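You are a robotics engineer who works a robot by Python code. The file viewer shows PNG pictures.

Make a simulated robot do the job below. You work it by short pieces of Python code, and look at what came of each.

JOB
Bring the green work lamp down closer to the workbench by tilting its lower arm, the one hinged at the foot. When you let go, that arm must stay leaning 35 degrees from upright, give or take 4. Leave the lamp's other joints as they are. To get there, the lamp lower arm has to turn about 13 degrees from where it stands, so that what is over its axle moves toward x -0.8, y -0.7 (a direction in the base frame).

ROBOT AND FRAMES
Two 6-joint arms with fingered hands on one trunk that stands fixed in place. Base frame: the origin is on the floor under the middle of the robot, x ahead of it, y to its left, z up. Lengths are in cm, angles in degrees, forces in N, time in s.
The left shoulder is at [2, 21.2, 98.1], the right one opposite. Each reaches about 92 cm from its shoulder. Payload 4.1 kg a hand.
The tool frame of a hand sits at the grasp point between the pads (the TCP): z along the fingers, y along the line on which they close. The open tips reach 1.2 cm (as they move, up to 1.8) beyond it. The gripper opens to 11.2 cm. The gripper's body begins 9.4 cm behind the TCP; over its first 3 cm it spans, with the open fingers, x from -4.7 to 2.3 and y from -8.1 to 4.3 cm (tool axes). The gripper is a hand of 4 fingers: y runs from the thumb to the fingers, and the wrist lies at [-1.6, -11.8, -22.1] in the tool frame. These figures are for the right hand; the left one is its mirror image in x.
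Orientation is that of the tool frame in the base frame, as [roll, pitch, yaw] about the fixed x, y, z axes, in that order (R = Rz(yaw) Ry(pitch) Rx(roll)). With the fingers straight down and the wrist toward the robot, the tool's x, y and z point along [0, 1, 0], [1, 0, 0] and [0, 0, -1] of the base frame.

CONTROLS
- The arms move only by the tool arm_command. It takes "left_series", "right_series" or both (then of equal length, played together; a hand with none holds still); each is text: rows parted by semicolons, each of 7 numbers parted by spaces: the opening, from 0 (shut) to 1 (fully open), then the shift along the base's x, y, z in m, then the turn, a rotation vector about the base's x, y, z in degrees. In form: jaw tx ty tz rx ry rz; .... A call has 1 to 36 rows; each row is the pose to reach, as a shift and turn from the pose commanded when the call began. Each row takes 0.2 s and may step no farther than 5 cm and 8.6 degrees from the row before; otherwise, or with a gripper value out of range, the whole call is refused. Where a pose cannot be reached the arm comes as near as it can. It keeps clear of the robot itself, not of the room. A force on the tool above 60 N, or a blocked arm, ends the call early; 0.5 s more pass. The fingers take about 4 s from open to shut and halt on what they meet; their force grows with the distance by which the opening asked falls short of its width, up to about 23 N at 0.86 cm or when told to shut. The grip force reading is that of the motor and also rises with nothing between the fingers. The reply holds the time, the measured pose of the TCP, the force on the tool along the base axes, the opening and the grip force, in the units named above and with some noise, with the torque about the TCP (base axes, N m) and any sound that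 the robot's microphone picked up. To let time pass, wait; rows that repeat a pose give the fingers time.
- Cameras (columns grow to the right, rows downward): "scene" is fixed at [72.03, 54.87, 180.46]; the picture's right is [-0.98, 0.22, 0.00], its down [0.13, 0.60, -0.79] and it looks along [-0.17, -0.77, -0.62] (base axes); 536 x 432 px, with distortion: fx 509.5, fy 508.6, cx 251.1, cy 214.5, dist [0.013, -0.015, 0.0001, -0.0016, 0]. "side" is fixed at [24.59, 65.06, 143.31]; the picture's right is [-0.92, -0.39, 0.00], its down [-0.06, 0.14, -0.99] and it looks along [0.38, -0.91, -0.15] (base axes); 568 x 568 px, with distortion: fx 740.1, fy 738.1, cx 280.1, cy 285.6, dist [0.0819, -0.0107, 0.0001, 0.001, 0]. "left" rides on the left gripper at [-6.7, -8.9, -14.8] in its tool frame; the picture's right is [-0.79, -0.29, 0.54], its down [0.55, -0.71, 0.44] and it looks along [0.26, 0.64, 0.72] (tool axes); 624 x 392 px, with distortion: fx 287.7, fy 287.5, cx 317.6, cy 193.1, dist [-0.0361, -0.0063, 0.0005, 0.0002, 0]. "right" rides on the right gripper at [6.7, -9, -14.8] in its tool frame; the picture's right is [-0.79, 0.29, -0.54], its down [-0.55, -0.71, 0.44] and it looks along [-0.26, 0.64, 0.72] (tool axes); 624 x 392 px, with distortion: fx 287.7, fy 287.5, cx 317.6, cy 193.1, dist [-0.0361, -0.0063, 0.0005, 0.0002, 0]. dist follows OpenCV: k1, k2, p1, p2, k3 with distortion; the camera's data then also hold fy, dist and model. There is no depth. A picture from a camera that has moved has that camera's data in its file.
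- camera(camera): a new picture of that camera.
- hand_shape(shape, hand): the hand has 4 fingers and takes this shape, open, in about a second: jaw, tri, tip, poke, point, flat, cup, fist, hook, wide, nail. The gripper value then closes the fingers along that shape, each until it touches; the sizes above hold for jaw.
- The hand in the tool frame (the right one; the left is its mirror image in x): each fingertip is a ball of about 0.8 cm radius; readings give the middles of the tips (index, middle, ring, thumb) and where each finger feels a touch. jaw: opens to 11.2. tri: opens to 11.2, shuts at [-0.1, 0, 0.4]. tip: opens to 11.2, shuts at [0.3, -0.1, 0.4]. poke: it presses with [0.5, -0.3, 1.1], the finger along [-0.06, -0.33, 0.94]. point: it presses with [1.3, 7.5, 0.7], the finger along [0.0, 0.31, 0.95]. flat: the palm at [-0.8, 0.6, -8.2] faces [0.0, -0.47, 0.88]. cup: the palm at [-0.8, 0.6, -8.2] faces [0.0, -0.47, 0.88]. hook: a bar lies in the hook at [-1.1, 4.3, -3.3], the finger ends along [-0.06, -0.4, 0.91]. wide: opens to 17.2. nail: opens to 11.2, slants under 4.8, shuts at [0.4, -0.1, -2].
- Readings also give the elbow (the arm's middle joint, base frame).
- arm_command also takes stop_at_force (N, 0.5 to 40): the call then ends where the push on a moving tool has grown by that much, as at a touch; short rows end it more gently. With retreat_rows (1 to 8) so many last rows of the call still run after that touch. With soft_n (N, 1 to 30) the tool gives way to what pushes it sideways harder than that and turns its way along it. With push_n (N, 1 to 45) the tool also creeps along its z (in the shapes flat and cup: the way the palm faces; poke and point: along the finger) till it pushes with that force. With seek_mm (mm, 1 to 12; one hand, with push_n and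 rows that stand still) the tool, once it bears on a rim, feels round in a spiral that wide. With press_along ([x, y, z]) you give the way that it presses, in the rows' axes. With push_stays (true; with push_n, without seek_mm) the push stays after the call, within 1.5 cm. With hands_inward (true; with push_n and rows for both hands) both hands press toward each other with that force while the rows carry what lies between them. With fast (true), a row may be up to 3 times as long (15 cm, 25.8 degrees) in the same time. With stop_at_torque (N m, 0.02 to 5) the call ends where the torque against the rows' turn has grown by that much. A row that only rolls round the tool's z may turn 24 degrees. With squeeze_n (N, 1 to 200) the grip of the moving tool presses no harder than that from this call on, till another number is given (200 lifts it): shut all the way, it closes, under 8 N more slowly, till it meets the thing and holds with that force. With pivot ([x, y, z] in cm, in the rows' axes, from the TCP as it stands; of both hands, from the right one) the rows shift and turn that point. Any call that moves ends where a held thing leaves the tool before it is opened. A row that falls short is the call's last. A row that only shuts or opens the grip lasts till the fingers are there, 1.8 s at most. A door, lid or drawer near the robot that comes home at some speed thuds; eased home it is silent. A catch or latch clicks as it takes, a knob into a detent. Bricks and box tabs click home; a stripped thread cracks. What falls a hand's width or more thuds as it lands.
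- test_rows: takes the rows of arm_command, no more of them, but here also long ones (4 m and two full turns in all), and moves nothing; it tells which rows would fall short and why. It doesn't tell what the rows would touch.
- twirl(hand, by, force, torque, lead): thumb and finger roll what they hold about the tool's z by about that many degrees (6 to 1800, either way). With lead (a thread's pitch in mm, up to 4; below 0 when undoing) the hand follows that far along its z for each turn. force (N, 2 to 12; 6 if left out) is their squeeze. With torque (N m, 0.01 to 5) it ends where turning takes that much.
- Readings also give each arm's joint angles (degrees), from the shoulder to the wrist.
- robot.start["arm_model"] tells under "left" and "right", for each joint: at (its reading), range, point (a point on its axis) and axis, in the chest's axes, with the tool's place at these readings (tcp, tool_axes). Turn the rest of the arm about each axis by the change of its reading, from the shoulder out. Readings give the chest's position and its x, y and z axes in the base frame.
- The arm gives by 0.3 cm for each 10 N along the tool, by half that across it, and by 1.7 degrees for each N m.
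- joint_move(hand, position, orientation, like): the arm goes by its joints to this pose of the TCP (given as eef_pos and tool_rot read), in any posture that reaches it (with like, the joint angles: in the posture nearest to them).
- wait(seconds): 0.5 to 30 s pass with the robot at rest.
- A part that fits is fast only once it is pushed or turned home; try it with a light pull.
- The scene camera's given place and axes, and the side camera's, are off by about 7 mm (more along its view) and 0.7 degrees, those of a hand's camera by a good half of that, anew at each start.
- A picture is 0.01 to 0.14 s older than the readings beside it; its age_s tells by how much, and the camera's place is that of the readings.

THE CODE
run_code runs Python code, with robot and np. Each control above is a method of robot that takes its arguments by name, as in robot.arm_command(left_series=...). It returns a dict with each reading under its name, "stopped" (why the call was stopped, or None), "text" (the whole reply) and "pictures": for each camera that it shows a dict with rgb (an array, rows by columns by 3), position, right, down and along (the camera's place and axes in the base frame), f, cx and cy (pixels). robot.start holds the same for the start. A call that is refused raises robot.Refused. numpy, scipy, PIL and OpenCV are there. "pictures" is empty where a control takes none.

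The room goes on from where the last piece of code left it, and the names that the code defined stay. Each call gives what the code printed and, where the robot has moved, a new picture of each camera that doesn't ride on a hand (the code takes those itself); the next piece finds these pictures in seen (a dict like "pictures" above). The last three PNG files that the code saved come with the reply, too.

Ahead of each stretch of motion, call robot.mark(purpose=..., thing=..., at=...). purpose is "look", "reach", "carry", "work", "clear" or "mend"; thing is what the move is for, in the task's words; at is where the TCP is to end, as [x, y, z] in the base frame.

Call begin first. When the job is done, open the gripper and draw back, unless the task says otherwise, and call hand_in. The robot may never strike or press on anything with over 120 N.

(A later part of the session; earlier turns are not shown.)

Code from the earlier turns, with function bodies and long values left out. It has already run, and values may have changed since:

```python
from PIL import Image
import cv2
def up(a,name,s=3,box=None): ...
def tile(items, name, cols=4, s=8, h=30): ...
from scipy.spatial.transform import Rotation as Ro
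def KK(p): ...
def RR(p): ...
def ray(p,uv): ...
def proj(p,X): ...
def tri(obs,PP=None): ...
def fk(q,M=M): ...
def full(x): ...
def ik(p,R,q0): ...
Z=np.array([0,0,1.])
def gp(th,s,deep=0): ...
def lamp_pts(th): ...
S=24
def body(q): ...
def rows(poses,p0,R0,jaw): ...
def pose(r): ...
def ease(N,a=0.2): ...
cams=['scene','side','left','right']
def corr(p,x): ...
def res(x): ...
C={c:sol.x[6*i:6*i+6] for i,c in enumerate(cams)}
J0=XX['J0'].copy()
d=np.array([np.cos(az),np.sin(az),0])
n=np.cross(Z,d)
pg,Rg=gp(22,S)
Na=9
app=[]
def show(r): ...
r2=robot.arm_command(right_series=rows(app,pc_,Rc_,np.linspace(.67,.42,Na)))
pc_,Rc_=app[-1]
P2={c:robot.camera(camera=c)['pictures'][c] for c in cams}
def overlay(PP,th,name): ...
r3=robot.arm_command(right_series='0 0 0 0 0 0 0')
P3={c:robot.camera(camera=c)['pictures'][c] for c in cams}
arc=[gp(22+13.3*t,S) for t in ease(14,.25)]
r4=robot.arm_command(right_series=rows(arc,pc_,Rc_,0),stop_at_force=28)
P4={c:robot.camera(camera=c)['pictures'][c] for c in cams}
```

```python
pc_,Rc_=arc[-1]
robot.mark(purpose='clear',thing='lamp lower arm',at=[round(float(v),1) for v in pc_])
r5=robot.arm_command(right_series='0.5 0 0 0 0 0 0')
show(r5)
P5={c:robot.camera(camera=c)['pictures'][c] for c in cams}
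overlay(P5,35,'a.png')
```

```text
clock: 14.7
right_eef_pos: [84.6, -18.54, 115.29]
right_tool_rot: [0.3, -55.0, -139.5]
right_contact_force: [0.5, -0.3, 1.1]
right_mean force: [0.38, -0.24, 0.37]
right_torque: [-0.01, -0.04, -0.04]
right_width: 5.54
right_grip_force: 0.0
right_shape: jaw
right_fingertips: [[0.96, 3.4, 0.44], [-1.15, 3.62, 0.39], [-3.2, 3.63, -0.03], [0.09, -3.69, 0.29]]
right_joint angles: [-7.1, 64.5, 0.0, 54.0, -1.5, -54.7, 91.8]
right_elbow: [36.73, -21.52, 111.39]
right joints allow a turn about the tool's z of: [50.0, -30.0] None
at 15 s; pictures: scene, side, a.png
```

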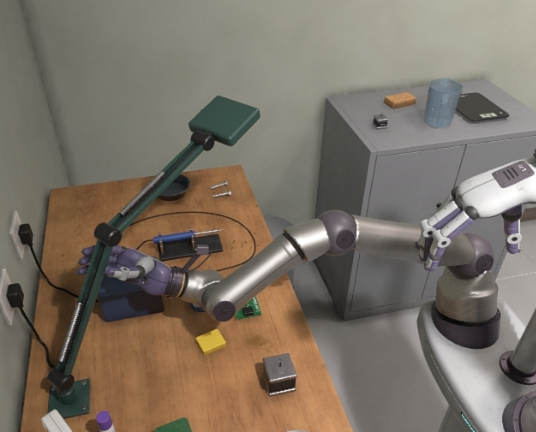

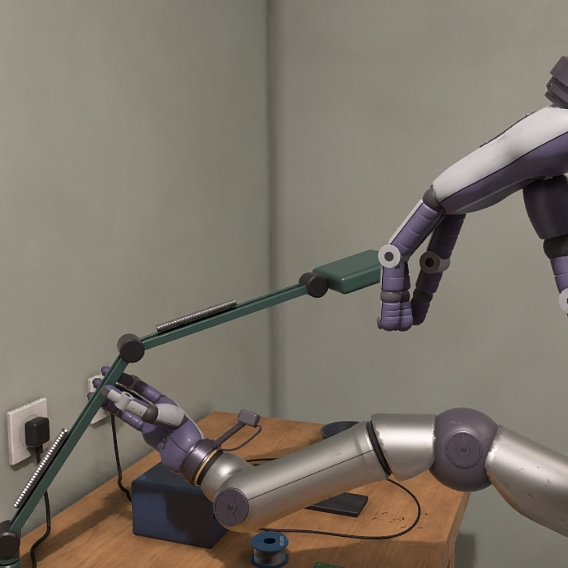

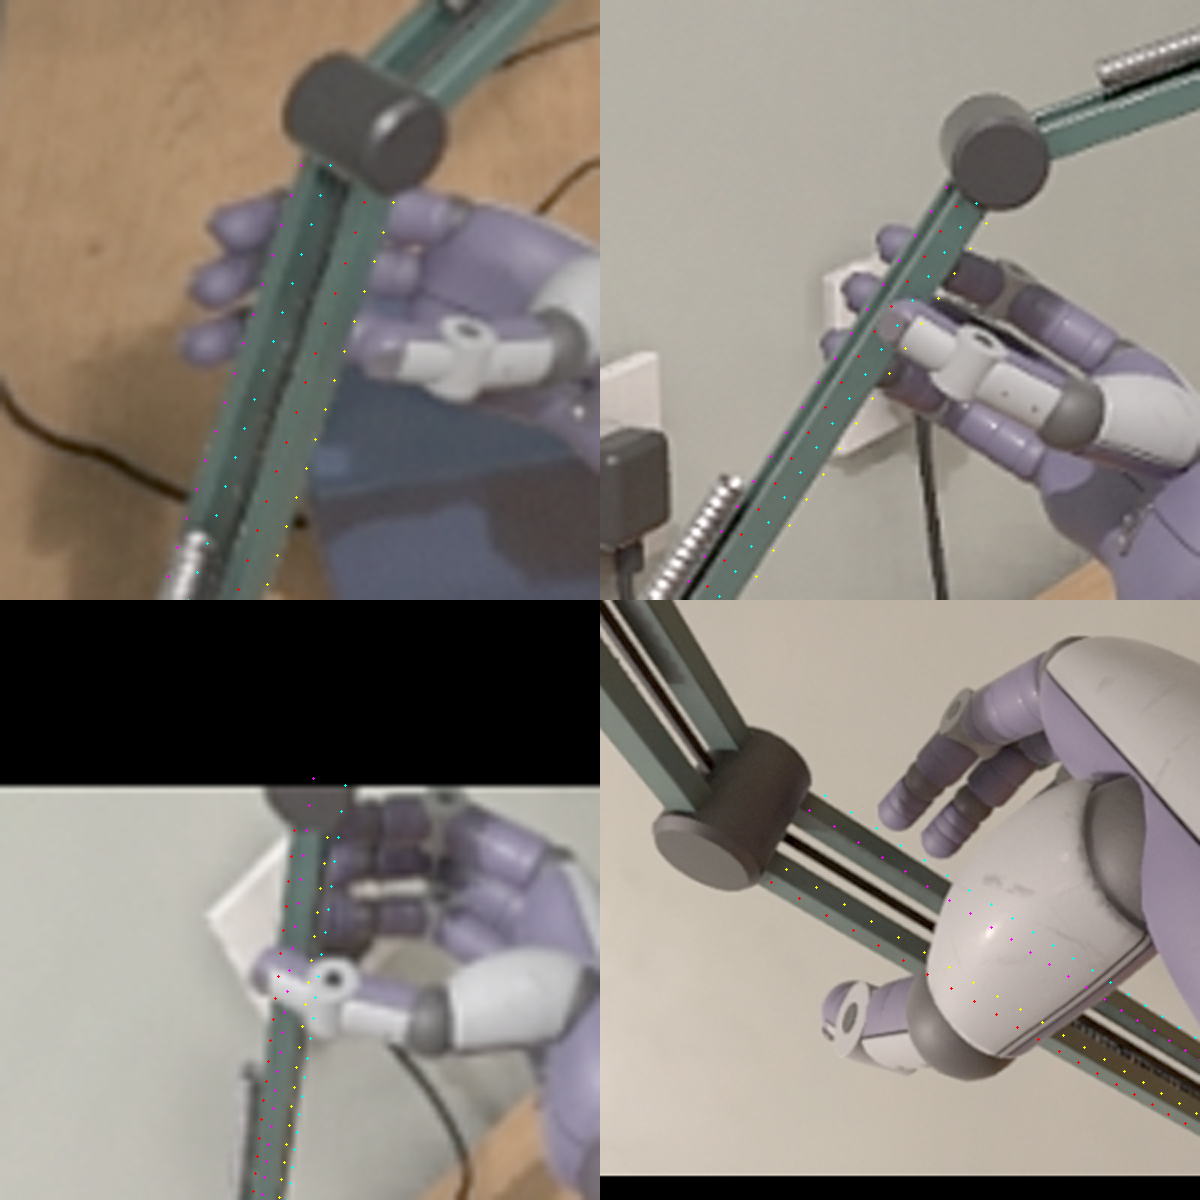

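```python
L2=np.vstack([lamp_pts(35),[gp(34.6,s)[0] for s in np.arange(0,31,1.)]])
pend=np.array([67,-16,112.5]);Rend=gp(18,S)[1];ctrl=pc_-7*Rc_[:,2]
Nr=12;ret=[];q=np.array(r5['right_joint angles']);jw=np.linspace(.55,1,Nr)
for t,j in zip(ease(Nr,.3),jw):
    p=(1-t)**2*pc_+2*t*(1-t)*ctrl+t*t*pend;R=gp(35.3+(18-35.3)*t,S)[1];ret.append((p,R))
    q,e=ik(p,R,q);B=body(q)
    print(p,Rc_.T@(p-pc_),round(j*5.6,1),q,round(min(np.linalg.norm(L2-c,axis=1).min()-r for c,r in B),1),round(min(np.linalg.norm(L2-c,axis=1).min()-r for c,r in B[:33]),1),round(min(c[2]-r for c,r in B if c[0]>36),1))
print(robot.test_rows(right_series=rows(ret,pc_,Rc_,jw))['text'])
```

```text
[ 84.46 -18.69 114.86] [ 0.   -0.   -0.23] 3.1 [ -6.85  64.12   0.    55.2   -1.83 -55.4   92.2 ] 4.3 6.9 94.8
[ 84.   -19.02 114.48] [ 0.02 -0.06 -0.91] 3.3 [ -6.47  62.77   0.    58.33  -2.23 -56.5   92.02] 4.6 7.6 94.7
[ 83.13 -19.46 113.92] [ 0.1 -0.3 -2. ] 3.5 [ -5.96  60.53   0.    63.45  -2.74 -58.27  91.56] 5.1 8.7 94.5
[ 81.71 -19.84 113.25] [ 0.32 -0.93 -3.47] 3.8 [ -5.49  57.36   0.    70.52  -3.16 -60.59  90.58] 5.4 10.3 94.5
[ 80.   -19.96 112.72] [ 0.68 -1.96 -4.89] 4.0 [ -5.34  54.05   0.    77.72  -3.2  -62.85  89.23] 5.4 11.8 94.6
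[ 78.04 -19.8  112.35] [ 1.17 -3.37 -6.23] 4.2 [ -5.56  50.67   0.    84.88  -2.81 -64.98  87.58] 5.7 12.7 94.9
[ 75.83 -19.35 112.13] [ 1.79 -5.16 -7.48] 4.5 [ -6.22  47.21   0.    92.    -1.96 -66.98  85.65] 6.3 13.7 95.4
[ 73.37 -18.63 112.07] [ 2.54 -7.32 -8.64] 4.7 [ -7.37  43.66   0.    99.07  -0.57 -68.86  83.49] 7.0 14.8 96.0
[ 70.74 -17.65 112.16] [ 3.39 -9.79 -9.69] 4.9 [ -9.06  40.14   0.   105.85   1.38 -70.54  81.18] 7.9 16.2 96.8
[ 68.71 -16.79 112.32] [  4.08 -11.77 -10.38] 5.1 [-10.68  37.57   0.   110.59   3.22 -71.63  79.42] 8.9 17.4 97.5
[ 67.43 -16.2  112.45] [  4.52 -13.04 -10.78] 5.4 [-11.85  36.02   0.   113.38   4.52 -72.23  78.32] 9.6 18.2 97.9
[ 67.  -16.  112.5] [  4.67 -13.48 -10.91] 5.6 [-12.27  35.5    0.   114.29   4.99 -72.42  77.94] 9.9 18.5 98.1
every row is in reach
right fingertips at the last pose, as now bent (base frame): [[69.4, -18.6, 113.6], [69.9, -18.3, 111.7], [70.1, -18.1, 109.6], [64.8, -13.0, 112.7]]
at 15 s; pictures: scene, side
```

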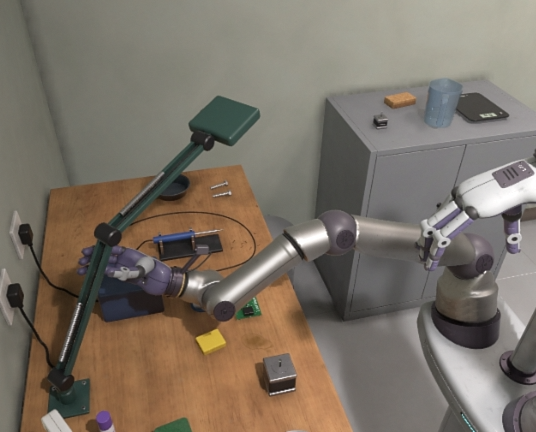

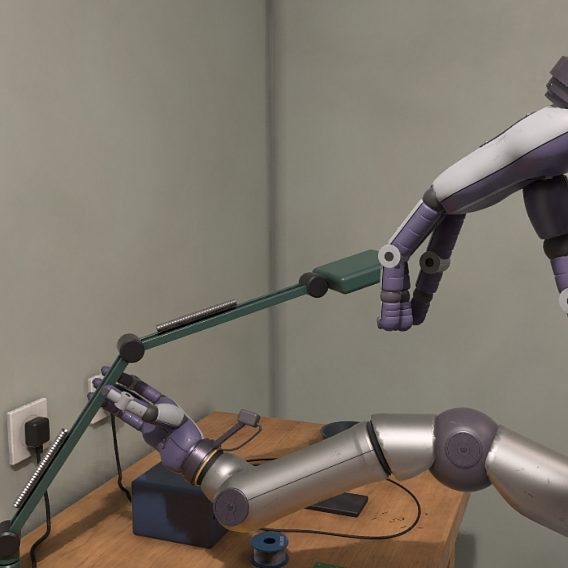

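```python
robot.mark(purpose='clear',thing='lamp lower arm',at=[float(v) for v in pend])
r6=robot.arm_command(right_series=rows(ret,pc_,Rc_,jw));show(r6);pc_,Rc_=ret[-1]
P6={c:robot.camera(camera=c)['pictures'][c] for c in cams}
tile([(P6['scene']['rgb'],63,390),(P6['scene']['rgb'],107,234),(P6['scene']['rgb'],203,140),
      (P6['side']['rgb'],20,540),(P6['side']['rgb'],131,348),(P6['side']['rgb'],314,285)],'a.png',cols=3)
up(P6['left']['rgb'],'b.png',2)
```

```text
clock: 17.4
right_eef_pos: [67.01, -15.89, 112.61]
right_tool_rot: [-0.1, -71.9, -139.1]
right_contact_force: [-0.2, 0.9, -0.5]
right_torque: [0.03, -0.04, 0.0]
right_width: 10.74
right_grip_force: 0.0
right_shape: jaw
right_fingertips: [[1.22, 6.19, 0.4], [-1.1, 6.38, 0.44], [-3.43, 6.47, 0.02], [-0.02, -6.44, 0.22]]
right_joint angles: [-12.5, 35.4, 0.0, 114.4, 5.5, -72.6, 77.8]
right_elbow: [25.79, -26.14, 126.02]
right joints allow a turn about the tool's z of: [60.0, -270.0] None
at 17 s; pictures: scene, side, a.png, b.png
```

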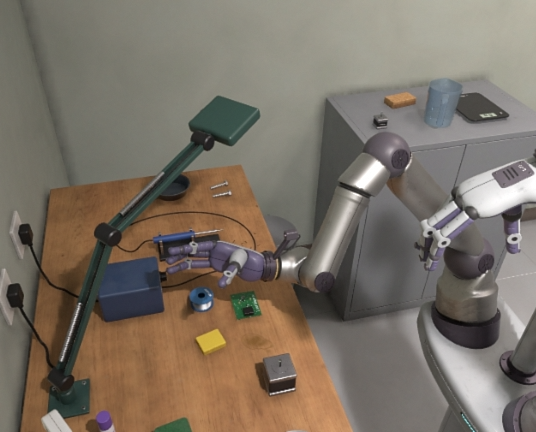

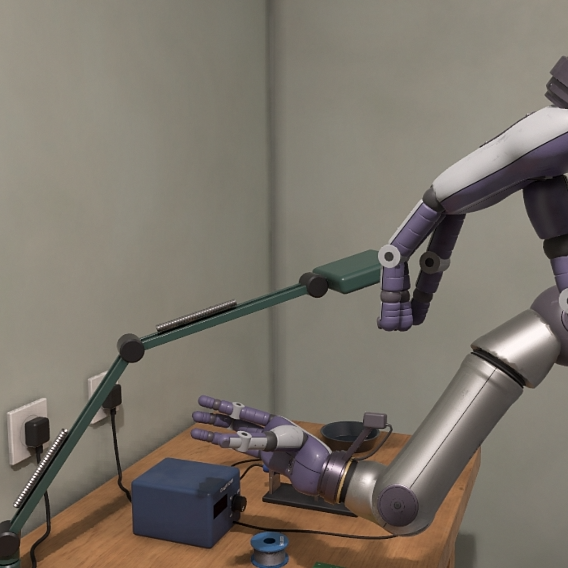

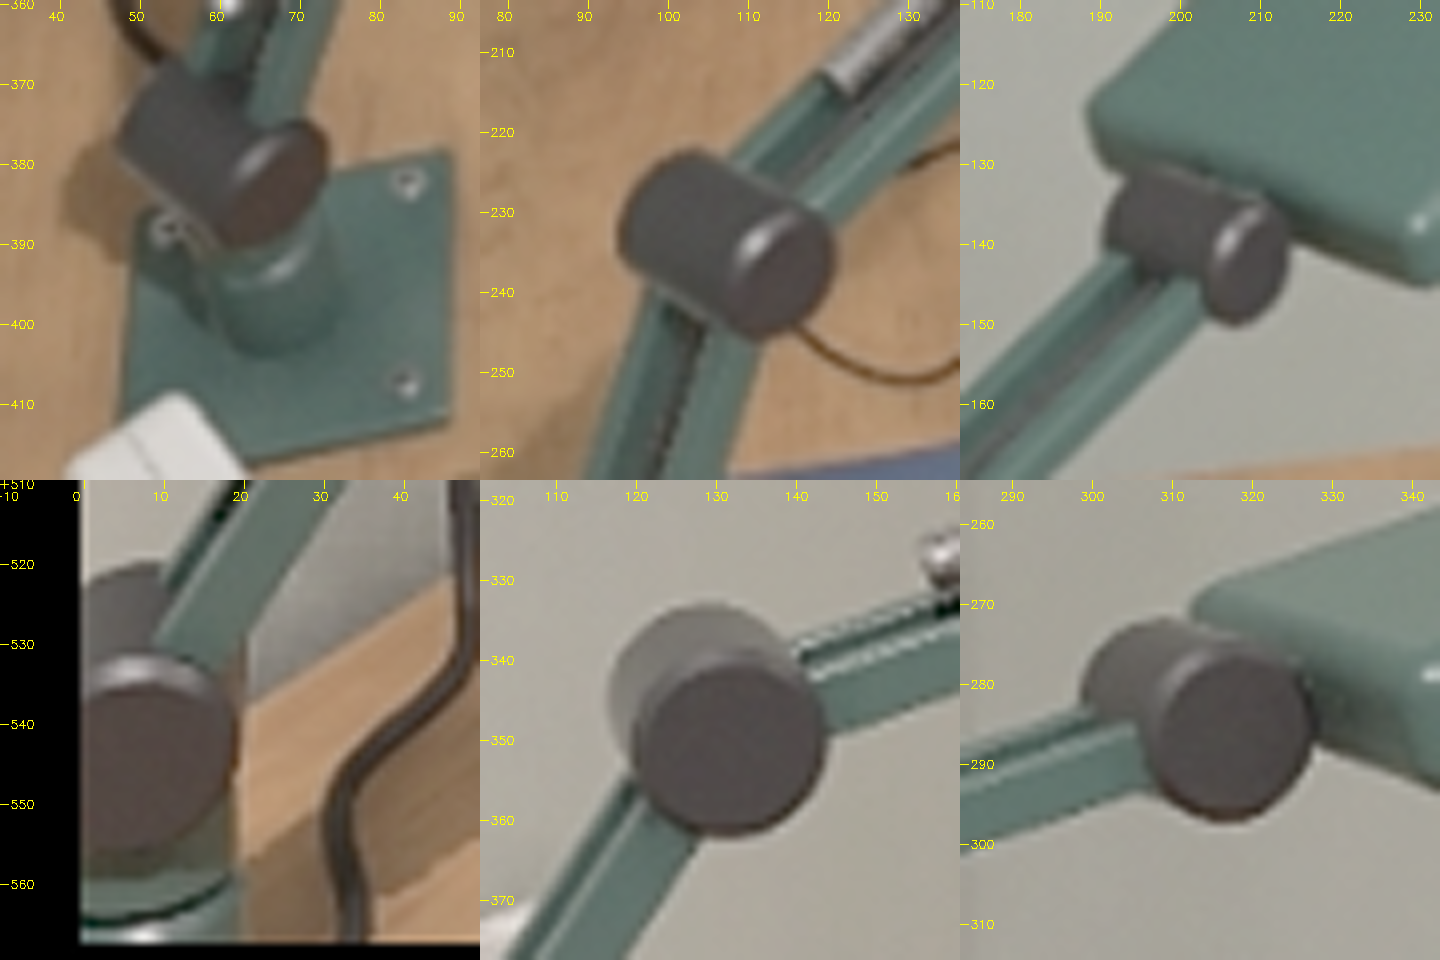

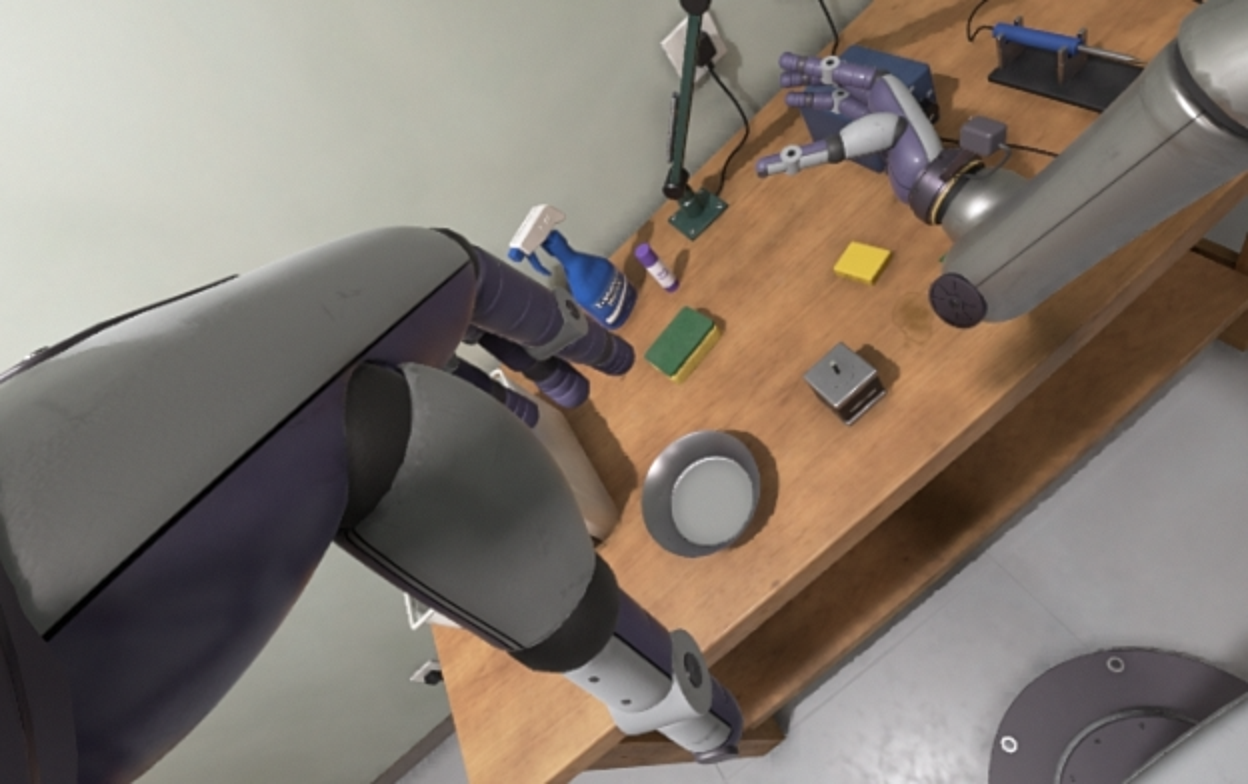

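```python
PC={c:corr(P6[c],C[c]) for c in cams}
j1,e1=tri(dict(scene=(107.2,234),side=(130.2,347.5)),PC);j2,e2=tri(dict(scene=(202,139.8),side=(313.2,284.6)),PC)
print(j1,e1,j2,e2)
for v in (j1-J0,j2-j1): print(np.linalg.norm(v),np.degrees(np.arctan2(np.hypot(*v[:2]),v[2])),np.degrees(np.arctan2(v[1],v[0])))
h,_=tri(dict(scene=(184,58),side=(314,178.5)),PC)
th=np.degrees(np.arctan2(np.hypot(*(j1-J0)[:2]),(j1-J0)[2]))
print('head corner if rigid',proj(PC['scene'],J0+Ro.from_rotvec(n*np.radians(th-22)).apply(h-J0)))
```

```text
[ 82.13 -20.61 120.15] {'scene': array([ 0., -0.]), 'side': array([-0.,  0.])} [ 61.57 -38.38 127.45] {'scene': array([ 0., -0.]), 'side': array([-0.,  0.])}
30.06161384713463 34.60120447551918 -139.28755578061796
28.1388962501147 74.95891945320302 -139.17480110557878
head corner if rigid [[216.54  94.98]]
at 17 s; pictures: none, as the robot has not moved
```

Request:
hand_in()

```text
Handed in.
```

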